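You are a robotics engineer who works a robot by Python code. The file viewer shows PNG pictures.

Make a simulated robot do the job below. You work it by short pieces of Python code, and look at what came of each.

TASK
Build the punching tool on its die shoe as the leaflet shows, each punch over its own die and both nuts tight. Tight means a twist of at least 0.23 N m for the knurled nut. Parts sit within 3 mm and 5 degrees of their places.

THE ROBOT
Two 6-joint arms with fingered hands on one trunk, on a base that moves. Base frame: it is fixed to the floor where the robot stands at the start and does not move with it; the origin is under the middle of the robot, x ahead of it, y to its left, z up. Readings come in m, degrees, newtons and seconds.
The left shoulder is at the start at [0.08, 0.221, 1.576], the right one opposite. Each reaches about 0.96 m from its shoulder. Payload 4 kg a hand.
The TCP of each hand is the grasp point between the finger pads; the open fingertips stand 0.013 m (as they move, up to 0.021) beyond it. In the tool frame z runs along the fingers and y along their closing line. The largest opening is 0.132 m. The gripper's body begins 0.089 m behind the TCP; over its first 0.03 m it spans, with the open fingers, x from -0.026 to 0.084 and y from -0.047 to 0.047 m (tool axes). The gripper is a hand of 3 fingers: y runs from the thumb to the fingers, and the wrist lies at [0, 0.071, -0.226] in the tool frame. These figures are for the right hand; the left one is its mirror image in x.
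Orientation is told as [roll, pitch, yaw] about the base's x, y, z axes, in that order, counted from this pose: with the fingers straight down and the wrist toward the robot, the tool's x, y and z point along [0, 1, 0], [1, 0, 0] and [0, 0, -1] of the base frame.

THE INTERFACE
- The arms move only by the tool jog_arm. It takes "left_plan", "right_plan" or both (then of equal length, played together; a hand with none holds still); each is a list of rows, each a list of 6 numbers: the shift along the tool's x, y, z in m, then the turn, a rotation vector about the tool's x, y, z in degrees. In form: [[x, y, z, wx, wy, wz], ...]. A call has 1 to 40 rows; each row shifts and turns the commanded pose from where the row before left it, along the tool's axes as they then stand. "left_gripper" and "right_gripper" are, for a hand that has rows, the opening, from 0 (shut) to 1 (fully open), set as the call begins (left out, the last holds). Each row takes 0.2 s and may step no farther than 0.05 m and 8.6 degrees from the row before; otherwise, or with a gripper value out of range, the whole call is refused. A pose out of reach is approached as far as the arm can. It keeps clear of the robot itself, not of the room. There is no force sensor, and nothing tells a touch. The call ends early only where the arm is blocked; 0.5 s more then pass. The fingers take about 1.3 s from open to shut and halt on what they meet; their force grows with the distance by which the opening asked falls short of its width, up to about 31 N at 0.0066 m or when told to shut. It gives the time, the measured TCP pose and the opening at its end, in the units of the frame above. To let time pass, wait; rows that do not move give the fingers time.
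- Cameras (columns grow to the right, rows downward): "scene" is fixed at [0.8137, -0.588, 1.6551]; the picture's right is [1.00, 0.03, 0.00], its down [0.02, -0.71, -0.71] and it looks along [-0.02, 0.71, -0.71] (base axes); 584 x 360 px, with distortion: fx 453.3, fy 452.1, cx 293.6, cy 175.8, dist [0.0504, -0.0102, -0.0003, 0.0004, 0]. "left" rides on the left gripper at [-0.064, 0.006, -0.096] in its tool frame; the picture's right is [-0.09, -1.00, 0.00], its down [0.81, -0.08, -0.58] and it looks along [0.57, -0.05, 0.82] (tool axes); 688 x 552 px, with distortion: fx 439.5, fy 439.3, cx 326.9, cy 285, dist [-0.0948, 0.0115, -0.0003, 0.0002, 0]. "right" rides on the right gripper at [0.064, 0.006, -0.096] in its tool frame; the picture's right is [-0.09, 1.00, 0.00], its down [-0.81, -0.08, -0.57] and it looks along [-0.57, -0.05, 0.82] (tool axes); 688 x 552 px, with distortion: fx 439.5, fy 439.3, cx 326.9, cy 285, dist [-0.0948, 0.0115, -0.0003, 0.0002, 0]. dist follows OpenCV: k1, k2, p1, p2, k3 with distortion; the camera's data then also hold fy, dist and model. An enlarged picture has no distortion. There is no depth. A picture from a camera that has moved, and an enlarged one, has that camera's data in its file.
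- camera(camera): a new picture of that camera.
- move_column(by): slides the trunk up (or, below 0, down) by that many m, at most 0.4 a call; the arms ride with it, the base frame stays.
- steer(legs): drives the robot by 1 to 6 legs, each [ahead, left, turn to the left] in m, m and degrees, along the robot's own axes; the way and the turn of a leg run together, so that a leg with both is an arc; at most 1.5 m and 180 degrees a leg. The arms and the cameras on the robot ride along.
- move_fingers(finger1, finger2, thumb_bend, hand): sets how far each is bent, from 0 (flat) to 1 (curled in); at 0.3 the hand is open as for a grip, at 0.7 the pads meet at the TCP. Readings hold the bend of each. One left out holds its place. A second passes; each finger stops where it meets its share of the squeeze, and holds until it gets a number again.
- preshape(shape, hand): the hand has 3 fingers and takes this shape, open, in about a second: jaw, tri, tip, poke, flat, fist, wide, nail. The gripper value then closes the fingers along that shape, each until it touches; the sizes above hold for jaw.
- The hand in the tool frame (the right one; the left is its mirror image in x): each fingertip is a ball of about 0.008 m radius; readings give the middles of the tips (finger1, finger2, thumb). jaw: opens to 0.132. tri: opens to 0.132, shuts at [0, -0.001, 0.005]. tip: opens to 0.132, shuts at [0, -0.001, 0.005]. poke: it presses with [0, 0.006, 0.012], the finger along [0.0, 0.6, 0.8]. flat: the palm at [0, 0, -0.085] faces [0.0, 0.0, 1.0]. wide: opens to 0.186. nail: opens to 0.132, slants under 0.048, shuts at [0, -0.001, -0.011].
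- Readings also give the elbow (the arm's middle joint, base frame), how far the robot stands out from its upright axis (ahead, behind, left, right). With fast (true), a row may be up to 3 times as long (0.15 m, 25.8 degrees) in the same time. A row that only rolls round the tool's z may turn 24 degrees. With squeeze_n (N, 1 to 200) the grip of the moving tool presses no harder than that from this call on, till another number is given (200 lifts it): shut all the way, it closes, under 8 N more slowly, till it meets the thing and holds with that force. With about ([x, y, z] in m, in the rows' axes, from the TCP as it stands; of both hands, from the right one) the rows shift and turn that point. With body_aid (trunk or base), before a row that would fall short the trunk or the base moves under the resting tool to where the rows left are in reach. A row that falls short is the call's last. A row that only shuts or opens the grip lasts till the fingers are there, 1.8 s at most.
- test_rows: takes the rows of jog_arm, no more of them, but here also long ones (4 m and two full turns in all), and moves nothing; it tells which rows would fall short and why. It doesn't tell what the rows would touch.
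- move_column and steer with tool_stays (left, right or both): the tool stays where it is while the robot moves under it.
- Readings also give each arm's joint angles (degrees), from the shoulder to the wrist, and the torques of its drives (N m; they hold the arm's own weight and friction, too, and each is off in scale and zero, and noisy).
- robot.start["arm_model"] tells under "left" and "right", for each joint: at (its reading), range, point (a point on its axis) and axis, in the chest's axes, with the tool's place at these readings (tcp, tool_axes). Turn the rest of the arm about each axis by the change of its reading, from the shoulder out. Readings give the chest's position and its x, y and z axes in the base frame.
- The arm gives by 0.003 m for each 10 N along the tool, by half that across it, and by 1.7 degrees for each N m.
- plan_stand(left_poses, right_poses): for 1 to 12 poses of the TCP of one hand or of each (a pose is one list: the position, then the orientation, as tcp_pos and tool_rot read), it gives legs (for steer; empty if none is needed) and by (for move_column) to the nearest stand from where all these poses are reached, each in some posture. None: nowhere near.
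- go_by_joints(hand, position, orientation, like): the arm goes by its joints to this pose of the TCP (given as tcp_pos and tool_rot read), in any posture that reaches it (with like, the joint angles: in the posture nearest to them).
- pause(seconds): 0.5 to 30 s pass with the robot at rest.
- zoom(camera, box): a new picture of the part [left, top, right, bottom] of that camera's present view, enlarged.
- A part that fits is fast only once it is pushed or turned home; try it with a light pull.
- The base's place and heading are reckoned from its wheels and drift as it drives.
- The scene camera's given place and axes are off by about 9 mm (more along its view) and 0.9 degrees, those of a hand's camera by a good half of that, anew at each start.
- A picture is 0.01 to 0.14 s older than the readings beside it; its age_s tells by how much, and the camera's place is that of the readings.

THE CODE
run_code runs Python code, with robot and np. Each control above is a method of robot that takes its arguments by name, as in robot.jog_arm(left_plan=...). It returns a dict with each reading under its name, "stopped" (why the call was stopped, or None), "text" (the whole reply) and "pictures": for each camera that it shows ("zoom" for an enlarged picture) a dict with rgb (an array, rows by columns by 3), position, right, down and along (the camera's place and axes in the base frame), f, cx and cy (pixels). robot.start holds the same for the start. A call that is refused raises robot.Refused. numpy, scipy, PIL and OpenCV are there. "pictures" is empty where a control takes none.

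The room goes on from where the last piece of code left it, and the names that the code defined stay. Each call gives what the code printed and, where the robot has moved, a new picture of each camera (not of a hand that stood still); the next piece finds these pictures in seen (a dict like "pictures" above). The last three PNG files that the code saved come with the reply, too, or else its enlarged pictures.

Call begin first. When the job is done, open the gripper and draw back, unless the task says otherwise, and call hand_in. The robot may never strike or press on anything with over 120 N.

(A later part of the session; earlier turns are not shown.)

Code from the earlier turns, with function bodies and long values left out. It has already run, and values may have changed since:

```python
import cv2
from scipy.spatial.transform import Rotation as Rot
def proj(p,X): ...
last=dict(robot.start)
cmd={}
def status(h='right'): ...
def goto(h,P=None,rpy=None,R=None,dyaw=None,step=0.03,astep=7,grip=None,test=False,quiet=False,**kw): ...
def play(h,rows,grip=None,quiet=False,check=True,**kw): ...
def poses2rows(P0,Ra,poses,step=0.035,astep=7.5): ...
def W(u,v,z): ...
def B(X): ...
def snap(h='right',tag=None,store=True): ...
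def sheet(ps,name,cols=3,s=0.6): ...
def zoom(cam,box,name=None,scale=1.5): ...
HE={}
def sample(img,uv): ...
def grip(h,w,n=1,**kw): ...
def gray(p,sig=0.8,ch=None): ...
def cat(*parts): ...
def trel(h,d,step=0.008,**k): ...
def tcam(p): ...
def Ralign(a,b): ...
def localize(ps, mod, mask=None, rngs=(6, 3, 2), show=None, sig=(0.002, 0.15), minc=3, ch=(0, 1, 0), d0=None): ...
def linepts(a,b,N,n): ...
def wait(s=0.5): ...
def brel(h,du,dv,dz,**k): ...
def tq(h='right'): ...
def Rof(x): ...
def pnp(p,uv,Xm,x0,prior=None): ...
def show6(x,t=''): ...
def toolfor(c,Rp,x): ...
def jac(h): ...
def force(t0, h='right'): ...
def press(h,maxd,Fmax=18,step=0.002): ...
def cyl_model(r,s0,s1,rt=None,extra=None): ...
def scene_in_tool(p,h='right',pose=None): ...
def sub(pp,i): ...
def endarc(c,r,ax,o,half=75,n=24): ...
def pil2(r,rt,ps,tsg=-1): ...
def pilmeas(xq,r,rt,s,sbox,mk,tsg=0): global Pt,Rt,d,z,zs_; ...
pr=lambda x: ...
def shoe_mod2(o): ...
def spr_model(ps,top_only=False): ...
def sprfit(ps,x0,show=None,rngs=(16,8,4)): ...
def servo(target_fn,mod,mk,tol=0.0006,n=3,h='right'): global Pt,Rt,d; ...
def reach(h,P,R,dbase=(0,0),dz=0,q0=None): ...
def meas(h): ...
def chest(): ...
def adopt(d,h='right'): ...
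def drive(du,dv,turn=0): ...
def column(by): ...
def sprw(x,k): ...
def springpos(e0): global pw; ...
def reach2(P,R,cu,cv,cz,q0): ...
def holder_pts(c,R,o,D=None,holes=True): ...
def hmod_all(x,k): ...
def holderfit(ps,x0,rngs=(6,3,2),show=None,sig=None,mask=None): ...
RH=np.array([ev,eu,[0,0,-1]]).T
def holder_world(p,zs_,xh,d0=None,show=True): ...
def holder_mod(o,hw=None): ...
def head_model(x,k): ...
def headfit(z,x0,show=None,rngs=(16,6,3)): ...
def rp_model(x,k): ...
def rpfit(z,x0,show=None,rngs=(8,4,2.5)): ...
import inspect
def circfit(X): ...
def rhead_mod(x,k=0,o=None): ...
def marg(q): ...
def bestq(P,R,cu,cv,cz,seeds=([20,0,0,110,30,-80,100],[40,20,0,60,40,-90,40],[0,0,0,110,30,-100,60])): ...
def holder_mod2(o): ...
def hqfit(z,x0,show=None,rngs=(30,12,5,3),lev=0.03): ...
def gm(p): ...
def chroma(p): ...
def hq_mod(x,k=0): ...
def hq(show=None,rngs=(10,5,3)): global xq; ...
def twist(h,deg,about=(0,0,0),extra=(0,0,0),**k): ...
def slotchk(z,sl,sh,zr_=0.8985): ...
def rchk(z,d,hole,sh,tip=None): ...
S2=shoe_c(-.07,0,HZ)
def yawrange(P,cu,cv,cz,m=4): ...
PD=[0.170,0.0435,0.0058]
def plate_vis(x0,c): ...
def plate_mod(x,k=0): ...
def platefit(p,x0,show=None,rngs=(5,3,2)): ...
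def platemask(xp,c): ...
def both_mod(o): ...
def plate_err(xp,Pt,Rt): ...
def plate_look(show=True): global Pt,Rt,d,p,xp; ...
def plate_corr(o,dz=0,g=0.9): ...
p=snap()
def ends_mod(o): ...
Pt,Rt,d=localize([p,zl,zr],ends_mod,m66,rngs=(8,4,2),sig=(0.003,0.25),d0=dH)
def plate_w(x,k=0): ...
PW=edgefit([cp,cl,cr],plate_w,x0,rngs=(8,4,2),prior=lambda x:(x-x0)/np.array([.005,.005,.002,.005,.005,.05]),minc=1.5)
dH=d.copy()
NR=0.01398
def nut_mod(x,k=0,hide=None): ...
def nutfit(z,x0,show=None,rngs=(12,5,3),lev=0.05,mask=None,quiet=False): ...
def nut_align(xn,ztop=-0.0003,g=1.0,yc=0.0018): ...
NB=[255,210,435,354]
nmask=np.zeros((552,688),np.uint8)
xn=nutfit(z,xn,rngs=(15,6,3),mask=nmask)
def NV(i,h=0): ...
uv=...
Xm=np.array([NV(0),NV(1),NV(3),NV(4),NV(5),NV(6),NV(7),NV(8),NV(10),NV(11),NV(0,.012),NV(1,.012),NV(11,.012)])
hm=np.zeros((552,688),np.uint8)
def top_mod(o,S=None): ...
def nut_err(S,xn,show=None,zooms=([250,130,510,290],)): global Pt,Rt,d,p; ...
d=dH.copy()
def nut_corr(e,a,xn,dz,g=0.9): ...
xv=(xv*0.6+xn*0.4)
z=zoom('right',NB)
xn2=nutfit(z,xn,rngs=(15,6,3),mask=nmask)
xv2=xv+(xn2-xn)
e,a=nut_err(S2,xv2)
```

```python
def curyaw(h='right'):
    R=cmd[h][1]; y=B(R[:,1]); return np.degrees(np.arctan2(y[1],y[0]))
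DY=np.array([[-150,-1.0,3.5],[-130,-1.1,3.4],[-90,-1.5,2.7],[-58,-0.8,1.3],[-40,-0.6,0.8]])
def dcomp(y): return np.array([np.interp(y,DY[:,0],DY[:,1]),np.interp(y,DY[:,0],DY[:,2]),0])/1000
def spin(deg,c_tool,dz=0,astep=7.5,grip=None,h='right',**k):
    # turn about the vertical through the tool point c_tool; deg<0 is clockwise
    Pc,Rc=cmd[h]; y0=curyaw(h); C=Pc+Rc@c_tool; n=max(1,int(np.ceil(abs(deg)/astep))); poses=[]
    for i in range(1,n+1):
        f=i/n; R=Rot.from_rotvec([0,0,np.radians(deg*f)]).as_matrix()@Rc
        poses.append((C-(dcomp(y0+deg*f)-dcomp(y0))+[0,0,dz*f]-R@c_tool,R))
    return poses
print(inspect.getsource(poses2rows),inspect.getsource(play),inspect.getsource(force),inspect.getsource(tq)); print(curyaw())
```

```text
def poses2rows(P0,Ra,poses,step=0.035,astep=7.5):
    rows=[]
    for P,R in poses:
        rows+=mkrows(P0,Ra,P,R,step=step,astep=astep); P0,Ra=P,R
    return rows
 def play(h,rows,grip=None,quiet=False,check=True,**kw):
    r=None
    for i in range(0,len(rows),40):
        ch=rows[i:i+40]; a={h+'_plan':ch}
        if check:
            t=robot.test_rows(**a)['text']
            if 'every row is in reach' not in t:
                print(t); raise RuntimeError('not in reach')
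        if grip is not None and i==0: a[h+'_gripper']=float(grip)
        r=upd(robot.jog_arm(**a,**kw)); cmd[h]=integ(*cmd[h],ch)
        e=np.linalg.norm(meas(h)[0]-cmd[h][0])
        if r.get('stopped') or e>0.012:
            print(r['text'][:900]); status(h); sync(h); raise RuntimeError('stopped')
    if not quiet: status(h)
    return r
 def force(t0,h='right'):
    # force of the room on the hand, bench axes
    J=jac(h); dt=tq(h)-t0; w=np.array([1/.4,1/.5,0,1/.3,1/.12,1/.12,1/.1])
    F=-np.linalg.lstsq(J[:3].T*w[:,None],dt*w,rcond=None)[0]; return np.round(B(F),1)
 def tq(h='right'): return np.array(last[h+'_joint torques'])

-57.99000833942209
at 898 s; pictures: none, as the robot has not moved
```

```python
def turn(deg,c_tool,dz=0,astep=7.5,h='right',**k):
    poses=spin(deg,np.array(c_tool),dz,astep); rows=poses2rows(*cmd[h],poses,astep=8.2); return play(h,rows,quiet=True,**k)
ct=xv2[:3]+Rof(xv2)[:,2]*0.012
ims=[]
for i in range(3):
    turn(-30,ct,dz=-0.0001,astep=5)
    z=zoom('right',NB); xn2=nutfit(z,xn2,rngs=(15,6,3),mask=nmask); status(); print(tq('right'))
    ims.append(snap(store=False)['rgb']); ims.append(cv2.resize(zoom('scene',[205,115,261,160])['rgb'],(688,552)))
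sheet(ims,'a.png',cols=2,s=0.8)
```

```text
fit n=45 med=0.35px inl=0.98
nut [-0.3   0.96 -1.01] [-0.18  3.   -2.95] []
t=899.6 right P=[0.6429 0.1994 0.9925] rpy=[ -1.2  -1.1 -54.4] err_mm=[ 1.1 -0.5  2.6] errdeg=[-0.1 -0.1  0.2] w=0.0192 q=[-13  -5   0 105  38 -92 105]
[ 0.25  7.23 -0.6   7.2  -0.68 -0.09  0.1 ]
  fit n=46 med=0.24px inl=0.98
nut [-0.53  1.19 -1.22] [ 1.04  2.41 -3.01] []
t=901.4 right P=[0.6433 0.1994 0.9923] rpy=[ -1.   -0.7 -84.4] err_mm=[ 0.9 -0.1  2.5] errdeg=[ 0.3 -0.1  0.2] w=0.0193 q=[-16 -10   0 110  30 -73 131]
[ 0.25  6.44 -1.19  7.32 -0.45  0.08 -0.03]
  fit n=46 med=0.21px inl=1.00
nut [-0.77  1.68 -1.25] [ 1.89  2.1  -3.45] []
t=903.0 right P=[0.6441 0.2004 0.9928] rpy=[  -1.    -0.8 -114.4] err_mm=[1.1 1.5 3.1] errdeg=[ 0.1 -0.2  0.2] w=0.0194 q=[-21 -13   0 112  10 -61 166]
[ 1.16  5.02 -0.52  7.96 -1.16  0.55 -0.31]
at 903 s; pictures: scene, right, a.png
```

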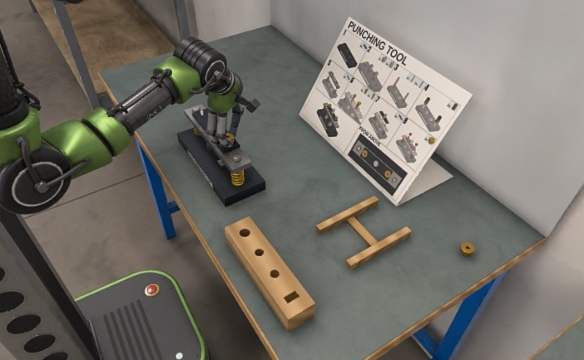

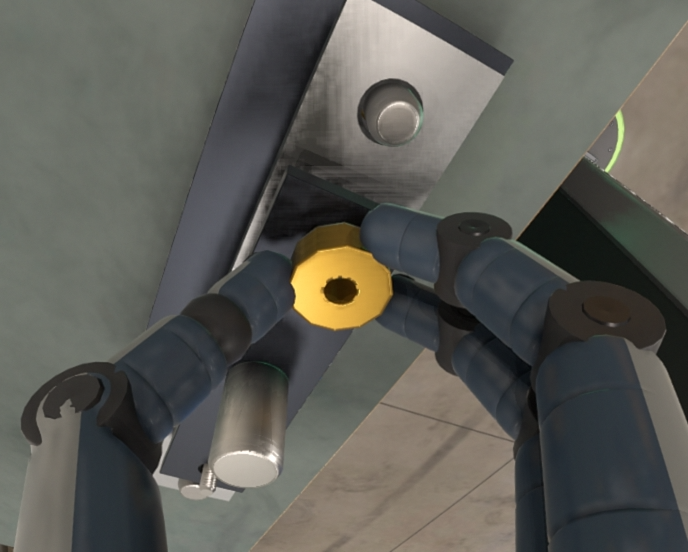

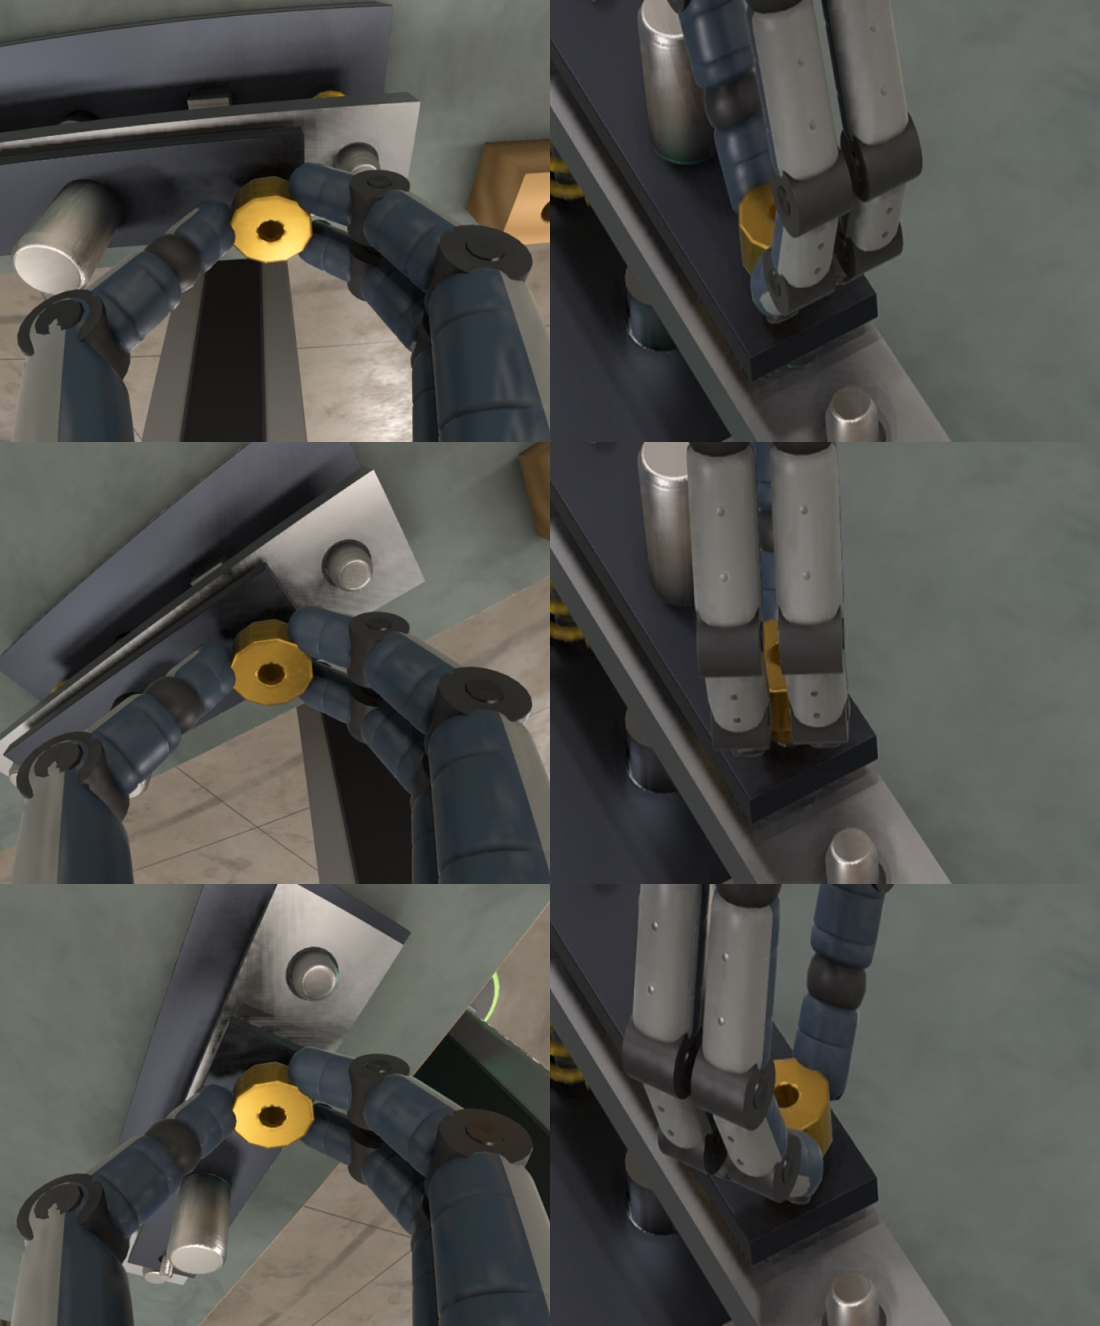

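```python
hm33=np.zeros((552,688),np.uint8)
cv2.fillPoly(hm33,[np.array([(0,552),(0,375),(85,355),(155,295),(225,245),(290,240),(300,215),(360,212),(375,195),(440,192),(550,205),(630,275),(688,290),(688,552),(500,552),(480,400),(385,345),(290,340),(245,335),(160,440),(160,552)])],1)
omask33=np.zeros((552,688),np.uint8)
cv2.fillPoly(omask33,[np.array([(200,240),(265,240),(285,270),(285,300),(265,330),(200,330)])],1)
cv2.fillPoly(omask33,[np.array([(392,190),(450,190),(450,340),(394,340)])],1)
def nut_state(S,mask=omask33,show=None,zooms=([250,20,520,240],),rngs=(20,8,3)):
    global xn2,Pt,Rt,d,p
    z=zoom('right',NB); xn2=nutfit(z,xn2,rngs=rngs,mask=mask,lev=0.02,show=show,quiet=True)
    p=snap(store=False); zs=[zoom('right',b) for b in zooms]
    Pt,Rt,d=localize([p]+zs,top_mod,hm33,rngs=(5,3,2),sig=(0.003,0.25),d0=np.r_[dcomp(curyaw()),0,0,0],minc=2)
    c=Pt+Rt@xn2[:3]; Rn=Rt@Rof(xn2); e1=B(Rn[:,0])
    print(' nut in tool',np.round(xn2[:3]*1000,2),np.round(np.degrees(xn2[3:6]),1),'| top rel. stud base',np.round(B(c-S)*1000,2),'yaw%30',round(np.degrees(np.arctan2(e1[1],e1[0]))%30,1)); return c
grip('right',0.033,n=3); wait(0.5)
c=nut_state(S2,show='a.png'); status()
sc=zoom('scene',[205,115,255,160],'b.png',1.7)
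```

```text
w 0.0312 bend [0.6, 0.6, 0.61] tips [[0.0119, 0.0235, 0.0064], [-0.0127, 0.0255, 0.005], [0.0002, -0.0241, 0.0044]]
  fit n=72 med=0.24px inl=0.97
  loc n=213 med=0.60 inl=0.98 d_mm=[-1.11  2.69  0.74] deg=[-0.28  0.76 -0.05] sd=[0.05 0.03 0.04]
 nut in tool [-2.3   1.24 -1.59] [ 1.1  1.6 -4. ] | top rel. stud base [ 0.24  0.22 41.89] yaw%30 5.9
t=905.0 right P=[0.6459 0.1989 0.9896] rpy=[  -0.7   -1.  -114.6] err_mm=[ 2.9 -0.  -0.1] errdeg=[-0.2 -0.4 -0. ] w=0.0311 q=[-21 -13   0 112   9 -61 166]
at 905 s; pictures: scene, right, a.png, b.png
```

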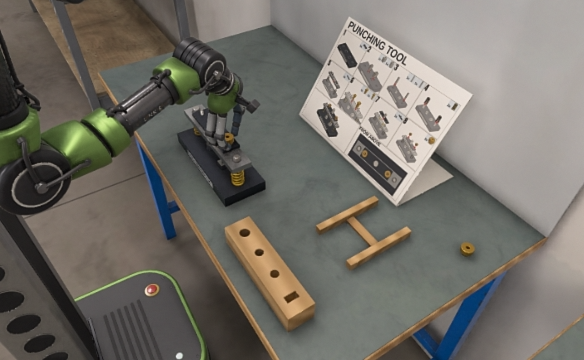

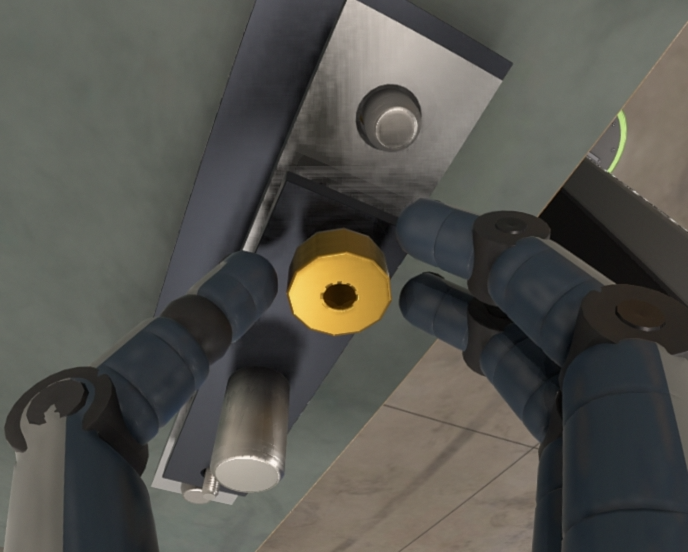

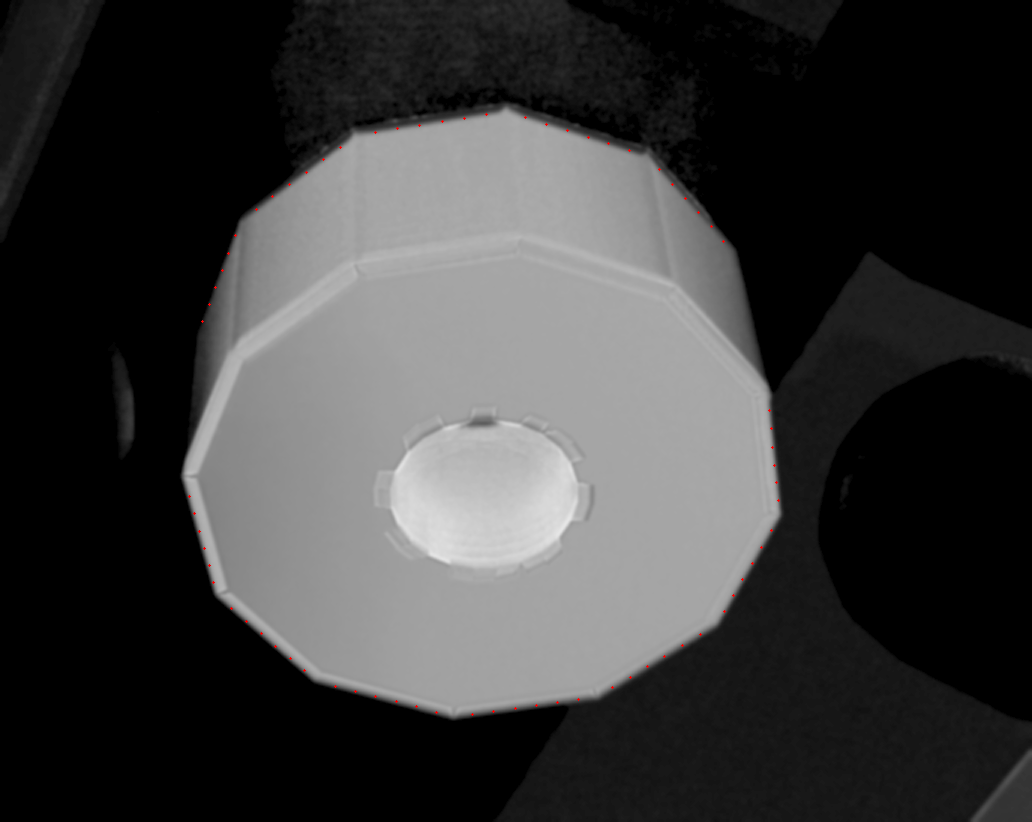

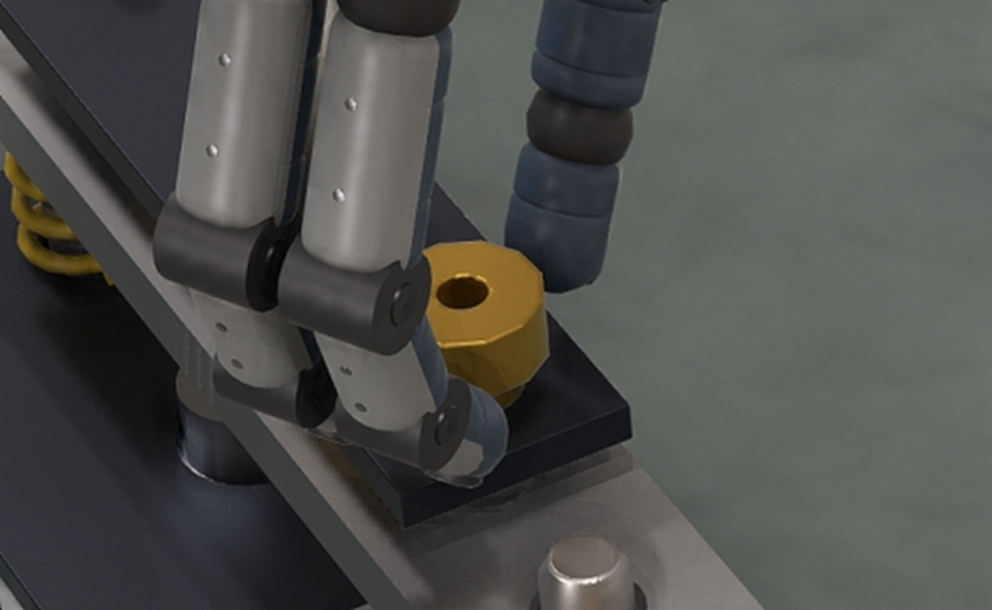

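```python
CT=np.array([0,0.0016,0.010])
def nut_look(mask=omask33,rngs=(20,8,3),show=None):
    global xn2
    z=zoom('right',NB); best=None
    x0=xn2.copy(); x0[3:5]=[0.02,0.02]
    xn2=nutfit(z,x0,rngs=rngs,mask=mask,lev=0.02,show=show,quiet=True); xn2[5]=np.radians((np.degrees(xn2[5])+15)%30-15); return z
def recentre(ztop=-0.0003,tol=0.0009):
    e=xn2[:3]-np.array([0,0.0016,ztop])
    if np.abs(e).max()>tol:
        trel('right',e*0.7,quiet=True); xn2[:3]-=e*0.7
    return e
def stroke(S,y0,y1,sq=10,dz=-0.0004,meas_=True):
    global xn2
    turn(y0-curyaw(),CT,astep=7.5,check=False); xn2[:3]=[0,0.0016,-0.0005]
    nut_look(); print('  start',np.round(xn2[:3]*1000,1),round(np.degrees(xn2[5]),1),end=''); recentre()
    grip_('right',sq); nut_look(nmask); a0=np.degrees(xn2[5])
    turn(y1-y0,CT,dz=dz,astep=6,check=False); nut_look(nmask); a1=np.degrees(xn2[5])
    print('  held',np.round(xn2[:3]*1000,1),'slip',round(a1-a0,1),'err',np.round((meas('right')[0]-cmd['right'][0])*1000,1),'tq',tq('right')[4:])
    play('right',[[0]*6]*3,grip=0.033/0.132,quiet=True,check=False)
    return nut_state(S)
def grip_(h,sq): play(h,[[0]*6],grip=0,quiet=True,check=False,squeeze_n=sq)
recentre()
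for i in range(3): c=stroke(S2,-56,-146)
sc=zoom('scene',[170,90,280,205],'b.png',1.5)
```

```text
fit n=72 med=0.19px inl=1.00
  start [-0.3  3.5 -1.3] -2.3  fit n=45 med=0.30px inl=0.98
  fit n=43 med=0.16px inl=0.98
  held [-0.7  2.  -0.7] slip -3.3 err [ 1.   0.7 -0.7] tq [-0.92 -0.24 -0.26]
  fit n=70 med=0.19px inl=0.97
  loc n=190 med=0.58 inl=0.94 d_mm=[-1.89  3.61 -1.09] deg=[-0.36  0.55 -0.11] sd=[0.05 0.03 0.05]
 nut in tool [-1.54  0.93 -0.02] [ 1.3  1.4 -5.4] | top rel. stud base [ 0.15  0.28 41.66] yaw%30 9.2
  fit n=72 med=0.24px inl=0.96
  start [-1.5  2.2 -0.1] -5.4  fit n=47 med=0.21px inl=0.91
  fit n=42 med=0.16px inl=0.98
  held [-0.1  1.6 -0.4] slip -3.0 err [1.2 2.1 1.3] tq [-1.24  0.13 -0.37]
  fit n=60 med=0.18px inl=1.00
  loc n=192 med=0.59 inl=0.94 d_mm=[-1.1   3.3  -0.73] deg=[-0.51  0.67 -0.14] sd=[0.05 0.03 0.05]
 nut in tool [-2.11  0.52  0.01] [ 1.   1.4 -7.9] | top rel. stud base [ 0.3   0.28 41.3 ] yaw%30 11.8
  fit n=60 med=0.18px inl=1.00
  start [-0.5  2.  -0.2] -8.3  fit n=44 med=0.22px inl=1.00
  fit n=40 med=0.16px inl=1.00
  held [-0.4  1.5  0. ] slip -1.8 err [ 0.9 -0.4  1.2] tq [-1.07 -0.32 -0.17]
  fit n=60 med=0.15px inl=1.00
  loc n=192 med=0.58 inl=0.94 d_mm=[-0.73  4.69 -1.46] deg=[-0.32  0.73 -0.12] sd=[0.05 0.03 0.05]
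 nut in tool [-2.28  0.09  0.93] [ 0.9  1.4 -9.5] | top rel. stud base [ 0.15  0.31 41.03] yaw%30 13.2
at 934 s; pictures: scene, b.png
```

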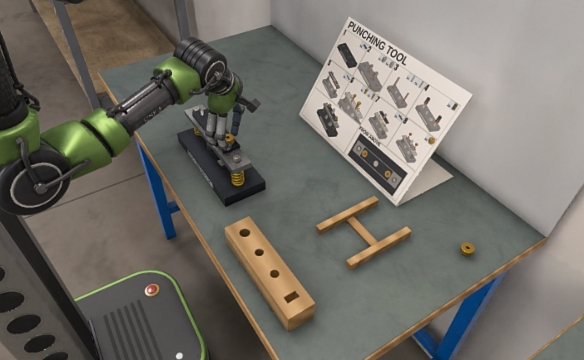

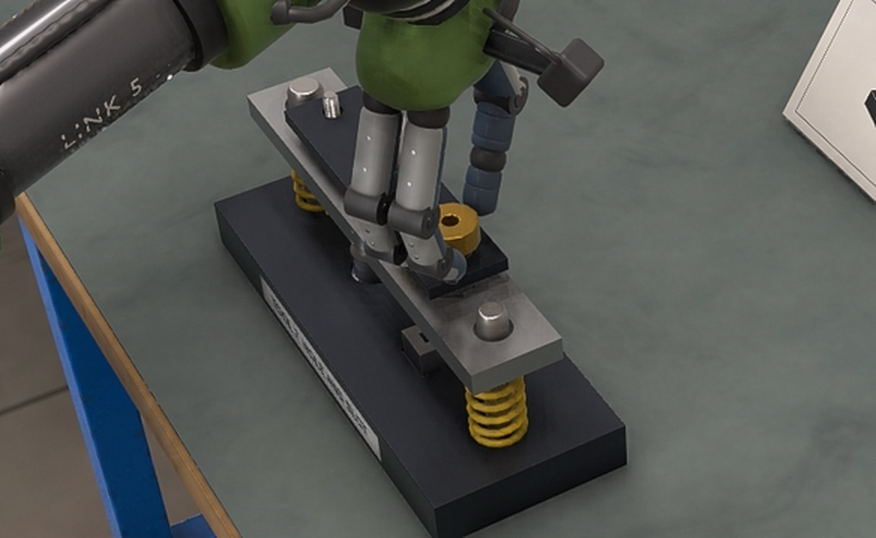

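```python
import io,contextlib
def quietly(f,*a,**k):
    b=io.StringIO()
    with contextlib.redirect_stdout(b): r=f(*a,**k)
    import re
    t=re.sub(r'  fit n=.*\n','',b.getvalue()); t=re.sub(r'  loc n=.*\n','',t); print(t,end=''); return r
hprev=(c-S2)[2]
for i in range(8):
    c=quietly(stroke,S2,-56,-146); h_=(c-S2)[2]
    if hprev-h_<0.00013: print('no advance'); break
    hprev=h_
sc=zoom('scene',[205,115,255,160],'b.png',1.7)
```

```text
start [-0.2  2.6  0.5] -9.8  held [-0.3  1.3 -0.6] slip -1.4 err [0.3 1.1 1.8] tq [-1.23  0.46 -0.36]
 nut in tool [-1.96  1.01 -0.3 ] [  1.    1.5 -11.1] | top rel. stud base [ 0.27  0.27 40.65] yaw%30 14.9
  start [-0.3  2.1 -0. ] -11.2  held [-0.5  1.3 -0.3] slip -0.9 err [0.5 0.1 1.6] tq [-1.14  0.05 -0.3 ]
 nut in tool [-2.32  1.12  0.27] [  0.9   1.5 -11.7] | top rel. stud base [ 0.19  0.26 40.3 ] yaw%30 15.6
  start [-0.5  1.7  0.2] -12.2  held [-0.8  1.4  0.4] slip -0.4 err [ 1.2 -0.   2.8] tq [-0.8  -0.03 -0.17]
 nut in tool [-1.65  0.18  0.75] [  1.    1.6 -12.2] | top rel. stud base [ 0.26  0.26 40.  ] yaw%30 15.9
  start [0.4 2.1 0.3] -12.2  held [-0.1  1.8  0.5] slip -0.5 err [ 0.6 -0.5  3.3] tq [-1.36  0.25 -0.38]
 nut in tool [-2.21  0.71  0.9 ] [  0.8   1.4 -12.4] | top rel. stud base [ 0.2   0.28 39.69] yaw%30 16.1
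  start [-0.2  1.4  1.2] -12.4  held [-0.1  1.2  0. ] slip -0.4 err [0.5 1.8 3.9] tq [-1.08 -0.03 -0.32]
 nut in tool [-1.97  0.14  0.54] [  0.8   1.3 -12.7] | top rel. stud base [-0.05 -0.02 39.86] yaw%30 16.5
no advance
at 983 s; pictures: scene, b.png
```

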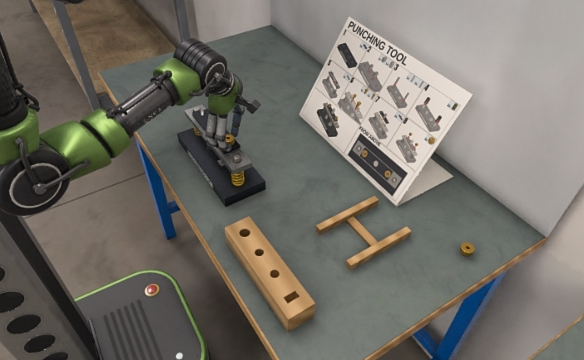

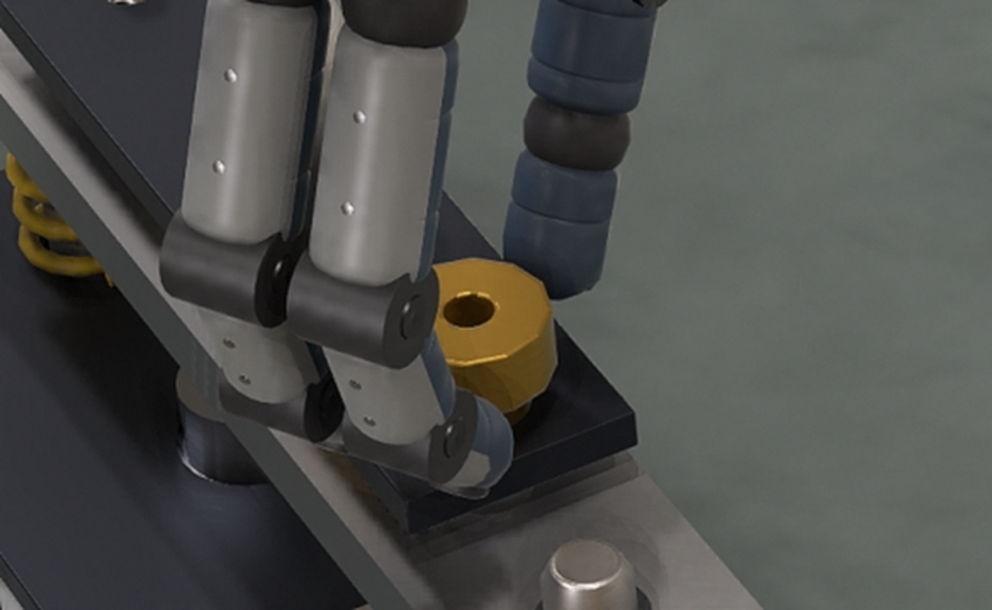

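```python
def nut_yaw(mask,lo=-8):
    # fit with several starting yaws, keep the best
    global xn2
    z=zoom('right',NB); c=tcam(chroma(z)); g=gray(c); best=None
    for y in range(-15,15,3):
        x=xn2.copy(); x[3:5]=[0.018,0.025]; x[5]=np.radians(y)
        with contextlib.redirect_stdout(io.StringIO()): x=nutfit(z,x,rngs=(12,4),mask=mask,lev=0.02,quiet=True) if y%6==3 else None
        if x is None: continue
        X,T,N,sg=nut_mod(x); o=HE['right'][0]; bottom=(np.arange(len(X))//6)%2==1; v=o-X; v/=np.linalg.norm(v,axis=1,keepdims=True); f=(N*v).sum(1)
        ok=np.where(bottom,f>0.10,f<-0.03); u0=proj(c,X[ok]-N[ok]*0.00015); u1=proj(c,X[ok]+N[ok]*0.00015); s=np.mean(np.clip(sample(g,u0)-sample(g,u1),0,40))
        if best is None or s>best[0]: best=(s,x)
    xn2=best[1]; xn2[5]=np.radians((np.degrees(xn2[5])+15)%30-15); return np.degrees(xn2[5])
def stroke2(S,y0,y1,sq=10,dz=-0.00035,nseg=5,maxslip=7):
    global xn2
    turn(y0-curyaw(),CT,astep=7.5,check=False); xn2[:3]=[0,0.0018,0]
    nut_yaw(omask33); print('  start',np.round(xn2[:3]*1000,1),round(np.degrees(xn2[5]),1),end=''); recentre()
    grip_('right',sq); a0=nut_yaw(nmask); tot=0; sl=[]
    for k in range(nseg):
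        turn((y1-y0)/nseg,CT,dz=dz/nseg,astep=6,check=False); a1=nut_yaw(nmask); s=(a0-a1+7)%30-7; sl.append(round(s,1)); tot+=s; a0=a1
        if tot>maxslip: break
    print('  held',np.round(xn2[:3]*1000,1),'slip',sl,'yaw',round(curyaw()),'tq',tq('right')[4:])
    play('right',[[0]*6]*3,grip=0.033/0.132,quiet=True,check=False)
    return nut_state(S),tot
for i in range(5):
    c,tot=quietly(stroke2,S2,-56,-146)
    if tot>7: break
sc=zoom('scene',[205,115,255,160],'b.png',1.7)
```

```text
start [0.7 2.1 0.7] -12.6  held [-0.6  1.4 -0.7] slip [np.float64(-2.7), np.float64(0.1), np.float64(0.1), np.float64(-0.2), np.float64(0.3)] yaw -146 tq [-0.83 -0.15 -0.24]
 nut in tool [-1.77  0.51 -0.57] [  0.7   1.4 -12.7] | top rel. stud base [ 0.18  0.24 39.04] yaw%30 16.8
  start [-0.5  1.2 -0. ] -13.9  held [-0.9  1.7  0.2] slip [np.float64(0.3), np.float64(-0.4), np.float64(-0.0), np.float64(-0.1), np.float64(0.1)] yaw -146 tq [-1.06 -0.02 -0.28]
 nut in tool [-2.31  0.71  0.23] [  0.8   1.1 -13.1] | top rel. stud base [ 0.24  0.22 38.75] yaw%30 16.8
  start [-0.6  1.3 -0.1] -13.7  held [-0.9  1.5  0.1] slip [np.float64(0.6), np.float64(0.0), np.float64(-0.1), np.float64(-0.1), np.float64(-0.0)] yaw -146 tq [-0.68  0.24 -0.09]
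 nut in tool [-1.98  1.24  1.11] [  0.7   1.  -13.4] | top rel. stud base [-0.08 -0.03 38.98] yaw%30 17.1
  start [-0.4  1.6  0.2] -13.9  held [-0.6  1.6 -0.1] slip [np.float64(1.1), np.float64(0.2), np.float64(-0.7), np.float64(-0.3), np.float64(0.3)] yaw -146 tq [-1.04  0.61 -0.36]
 nut in tool [-2.63  1.54  0.91] [  0.7   1.1 -13.2] | top rel. stud base [ 0.   -1.41 38.81] yaw%30 17.1
  start [-0.2  1.6  0.9] -13.7  held [-0.5  1.4 -0.1] slip [np.float64(0.2), np.float64(-0.2), np.float64(0.1), np.float64(-0.1), np.float64(-0.5)] yaw -146 tq [-0.87  0.45 -0.27]
 nut in tool [-1.96  1.03  0.52] [  0.3   1.2 -13.2] | top rel. stud base [ 0.01  0.03 38.23] yaw%30 17.0
at 1040 s; pictures: scene, b.png
```

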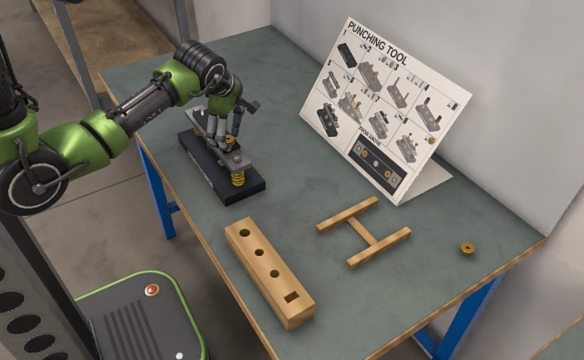

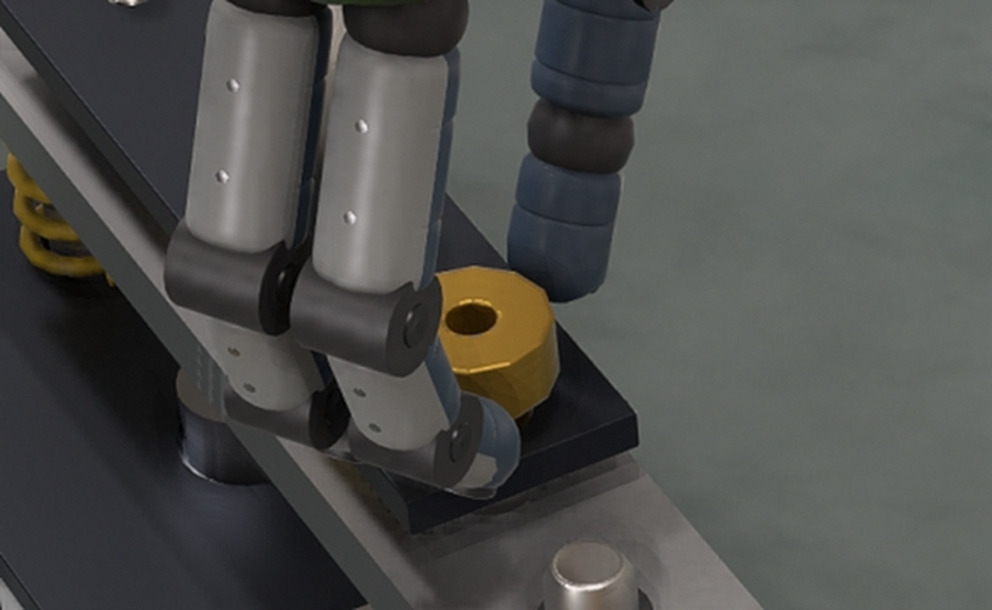

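```python
for i in range(5):
    c,tot=quietly(stroke2,S2,-56,-146)
    if tot>7: break
sc=zoom('scene',[205,115,255,160],'b.png',1.7)
```

```text
start [-0.7  1.5 -0. ] -13.8  held [-0.8  1.2  0.1] slip [np.float64(1.4), np.float64(-0.2), np.float64(-0.2), np.float64(-0.3), np.float64(0.1)] yaw -146 tq [-1.11  0.26 -0.33]
 nut in tool [-2.5   1.    0.58] [  0.5   1.1 -13.1] | top rel. stud base [-1.84  0.19 36.81] yaw%30 16.7
  start [0.5 1.5 0.8] -13.0  held [-0.8  1.4 -0.4] slip [np.float64(0.1), np.float64(-0.2), np.float64(0.3), np.float64(-0.4), np.float64(0.4)] yaw -146 tq [-1.06  0.29 -0.27]
 nut in tool [-2.32  1.18  0.04] [  0.6   1.1 -13.1] | top rel. stud base [-0.02 -0.01 37.69] yaw%30 17.0
  start [-0.8  1.4  0. ] -13.8  held [-1.1  1.7  0.2] slip [np.float64(0.6), np.float64(0.9), np.float64(1.0), np.float64(1.5), np.float64(1.9)] yaw -146 tq [-0.67  0.19  0.05]
 nut in tool [-2.03  1.06  0.64] [1.  1.  9.8] | top rel. stud base [ 0.05  0.28 37.32] yaw%30 24.0
  start [-1.1  1.8  0.1] 9.2  held [-1.4  1.5  0.2] slip [np.float64(11.5)] yaw -74 tq [ 0.37 -0.49  0.41]
 nut in tool [-0.2   1.28 -0.61] [ 1.5  0.9 -8.2] | top rel. stud base [-0.25 -5.54 37.28] yaw%30 24.1
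at 1082 s; pictures: scene, right, b.png
```

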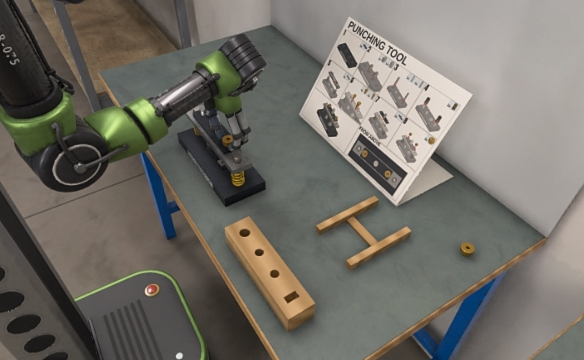

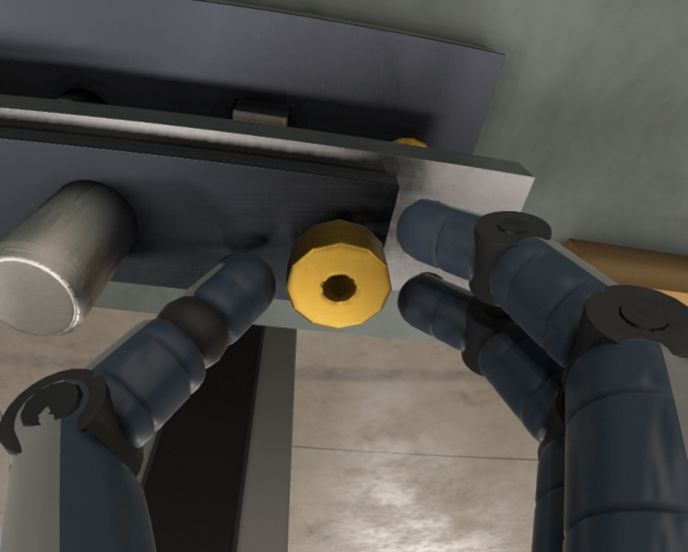

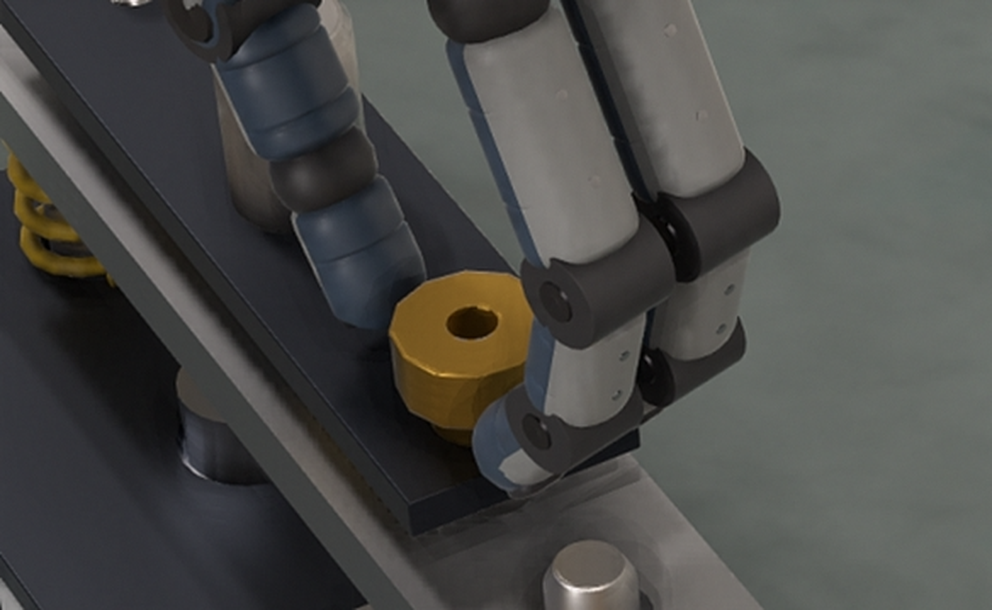

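```python
def tight(S,y0,y1,sq=200,seg=9,maxslip=30,log=None):
    global xn2
    turn(y0-curyaw(),CT,astep=7.5,check=False); xn2[:3]=[0,0.0018,0]
    a=nut_yaw(omask33); print('  start',np.round(xn2[:3]*1000,1),round(a,1)); recentre(ztop=-0.0008)
    grip_('right',sq); wait(1.0); a0=nut_yaw(nmask); tot=0; turned=0; print('  tips',last['right_fingertips'],'tq',tq('right'))
    def myaw(): y=B(meas('right')[1][:,1]); return np.degrees(np.arctan2(y[1],y[0]))
    m0=myaw()
    while curyaw()-seg>=y1-0.5:
        turn(-seg,CT,dz=-0.00002,astep=4.5,check=False); a1=nut_yaw(nmask); s=(a0-a1+7)%30-7; m1=myaw(); tot+=s; turned+=(m0-m1)-s; a0=a1; m0=m1
        print(f'   yaw {curyaw():.0f} lag {m1-curyaw():.1f} slip {s:.1f} turned {turned:.1f} nut',np.round(xn2[:3]*1000,1),'w',last['right_grip_width'],'tq',tq('right'))
        if log is not None: log.append((curyaw(),np.array(last['right_joint angles']),tq('right'),jac('right')))
        if tot>maxslip: break
    play('right',[[0]*6]*3,grip=0.033/0.132,quiet=True,check=False); wait(0.5); a=nut_yaw(omask33); print('  end: nut yaw%30',round((myaw()-a)%30,1))
    return turned,tot
LOG=[]
r=quietly(tight,S2,-66,-146,log=LOG)
sc=zoom('scene',[170,90,280,205],'b.png',1.5)
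```

```text
start [0.3 1.4 0. ] -1.0
  tips [[0.0118, 0.0154, 0.0045], [-0.0117, 0.0142, 0.0046], [0.0005, -0.0193, 0.0027]] tq [ 0.37 10.44 -0.8   8.24  0.18 -0.05  0.08]
   yaw -75 lag -0.0 slip 7.9 turned 0.7 nut [-0.6  1.2 -0.3] w 0.0209 tq [ 0.17  8.02 -0.41  7.98  0.22 -0.4   0.14]
   yaw -84 lag 0.4 slip 8.4 turned 0.9 nut [-1.1  1.1 -0.3] w 0.0205 tq [-0.31  6.82 -0.68  8.1   0.17 -0.48  0.46]
   yaw -93 lag 0.2 slip 5.4 turned 4.7 nut [-1.5  1.2 -0.8] w 0.0204 tq [-0.23  6.42 -0.95  8.45 -0.17 -0.33  0.41]
   yaw -102 lag 0.2 slip 2.5 turned 11.2 nut [-1.9  1.1 -0.5] w 0.0204 tq [-0.12  5.9  -0.68  7.72 -0.11 -0.24  0.39]
   yaw -111 lag 0.6 slip -4.5 turned 24.3 nut [-2.3  1.1  0.1] w 0.0204 tq [-0.31  5.62 -0.96  8.24  0.   -0.01  0.42]
   yaw -120 lag 0.2 slip 8.6 turned 25.1 nut [-2.5  1.6 -0.7] w 0.0208 tq [-0.87  5.21 -1.33  8.3   0.17  0.01  0.5 ]
   yaw -129 lag 0.5 slip 0.9 turned 32.9 nut [-2.6  1.6 -0.6] w 0.0208 tq [-0.47  5.15 -0.83  7.83  0.1   0.05  0.44]
   yaw -138 lag 0.3 slip 8.8 turned 33.3 nut [-3.1  2.1 -1.2] w 0.0206 tq [-1.97  5.22 -0.85  8.3   0.63  0.16  0.45]
  end: nut yaw%30 18.0
at 1094 s; pictures: scene, right, b.png
```

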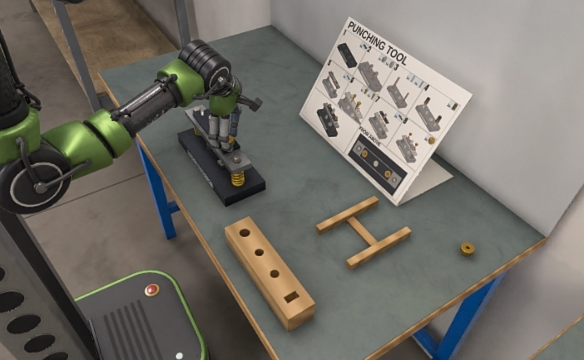

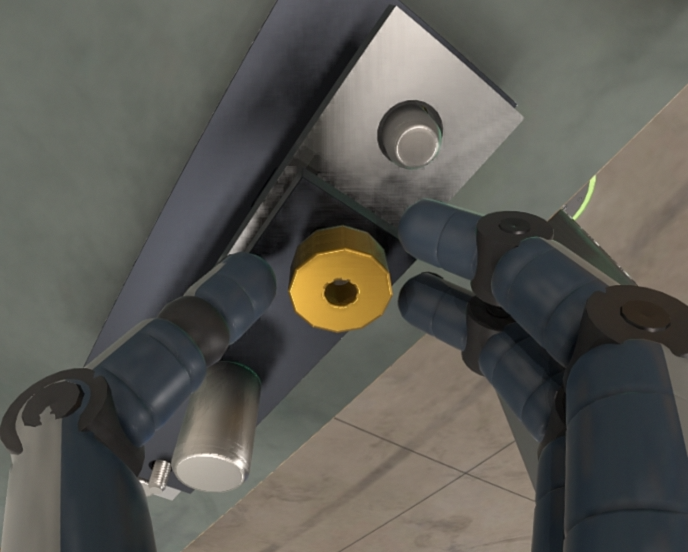

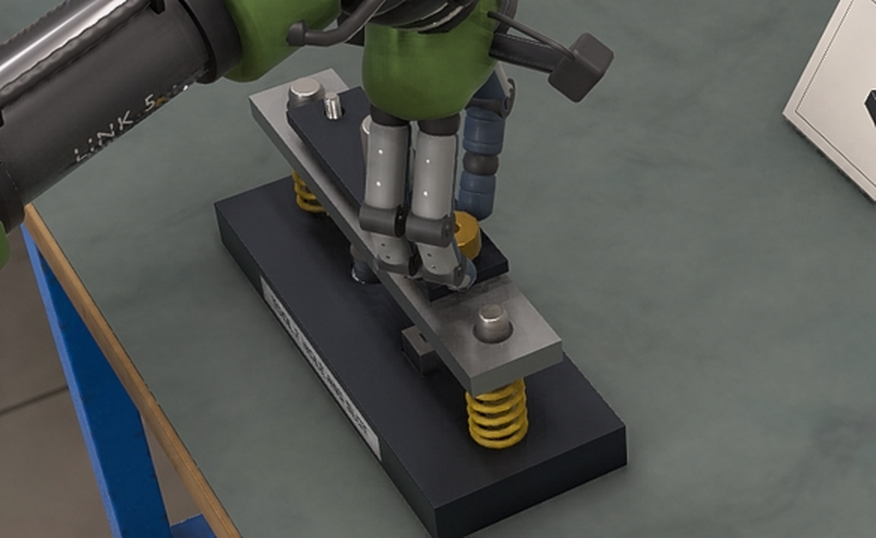

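```python
def myaw(): y=B(meas('right')[1][:,1]); return np.degrees(np.arctan2(y[1],y[0]))
def nut_top():
    # rectified picture of the nut's top in bench axes
    z=zoom('right',NB); c=tcam(z); P,R=meas('right'); g=np.linspace(-0.015,0.015,360); uu,vv=np.meshgrid(g,g)
    X=xn2[:3]+(np.outer(-vv.ravel(),W(1,0,0))+np.outer(-uu.ravel(),W(0,1,0)))@R
    uv=proj(c,X).astype(np.float32); im=cv2.remap(z['rgb'],uv[:,0].reshape(360,360),uv[:,1].reshape(360,360),cv2.INTER_CUBIC); return im
def sweep(y0,y1,seg,sq=None):
    global xn2
    turn(y0-curyaw(),CT,astep=7.5,check=False); xn2[:3]=[0,0.0018,0]; a=nut_yaw(omask33); im0=nut_top(); y_0=(myaw()-a)%30
    if sq: recentre(ztop=-0.0008); grip_('right',sq); wait(1.0)
    L=[]
    while curyaw()-seg>=y1-0.5:
        turn(-seg,CT,astep=4.5,check=False); L.append((curyaw(),tq('right'),jac('right'),np.array(last['right_joint angles']),last['right_fingertips']))
    if sq: play('right',[[0]*6]*3,grip=0.033/0.132,quiet=True,check=False); wait(0.5)
    xn2[:3]=[0,0.0018,0]; a=nut_yaw(omask33); im1=nut_top(); print('nut yaw%30',round(y_0,1),'->',round((myaw()-a)%30,1))
    return L,im0,im1
L0,i0,i1=quietly(sweep,-66,-138,6)
L1,i2,i3=quietly(sweep,-66,-138,6,200)
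L2,i4,i5=quietly(sweep,-66,-138,6)
sheet([i0,i2,i4,i1,i3,i5],'a.png',cols=3,s=1.2)
for a,b,c_ in zip(L0,L1,L2): print(round(a[0]),np.round(b[1]-(a[1]+c_[1])/2,2),np.round(a[1]-c_[1],2))
```

```text
nut yaw%30 18.7 -> 23.7
nut yaw%30 6.8 -> 6.8
nut yaw%30 9.7 -> 28.8
-72 [ 0.46  1.43  0.07  1.96  0.46  0.33 -0.11] [-0.33 -0.72  0.16  1.    0.25 -0.1   0.  ]
-78 [-0.22  4.31 -0.03  2.75  0.43  0.42  0.02] [-0.74  0.24  0.37 -0.5   0.19 -0.09  0.09]
-84 [ 0.31  2.44 -0.59  3.08  0.24  0.03  0.29] [-1.45  1.17  0.04 -0.18  0.21  0.    0.01]
-90 [ 1.1   1.44  0.22  1.72 -0.14  0.15  0.42] [ 0.07 -0.67 -0.5  -0.19  0.39 -0.09  0.11]
-96 [ 1.36  2.13  0.1   2.54 -0.12  0.44  0.29] [-0.59  0.98 -0.19  0.1   0.5  -0.05  0.03]
-102 [-1.16  0.24 -0.34  2.01  0.37 -0.32  0.17] [-0.6   0.9   0.01  0.63  0.24  0.09  0.  ]
-108 [-0.51  0.59  0.36  1.05  0.87 -0.06  0.35] [-0.11 -0.67  0.06  0.83  0.05  0.23  0.  ]
-114 [-1.18  1.17 -0.16  0.93  0.68 -0.18  0.32] [-0.84  0.45 -0.15 -0.08 -0.09  0.01  0.05]
-120 [-1.15 -0.46 -0.12  0.06  1.04 -0.3   0.57] [-0.07 -0.81  0.13  0.7   0.03  0.    0.06]
-126 [-1.22 -0.18  0.32  0.55  0.85 -0.32  0.66] [ 0.03 -0.35 -0.09 -0.61  0.01  0.07  0.05]
-132 [-1.63 -0.17 -0.09  0.69  1.1  -0.17  0.75] [-0.64  0.26  0.49 -0.66 -0.07  0.05 -0.02]
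-138 [-2.08 -0.03  0.06  0.18  1.94 -0.32  0.9 ] [-0.09  0.48  0.    0.08  0.02 -0.21  0.01]
at 1140 s; pictures: scene, a.png
```

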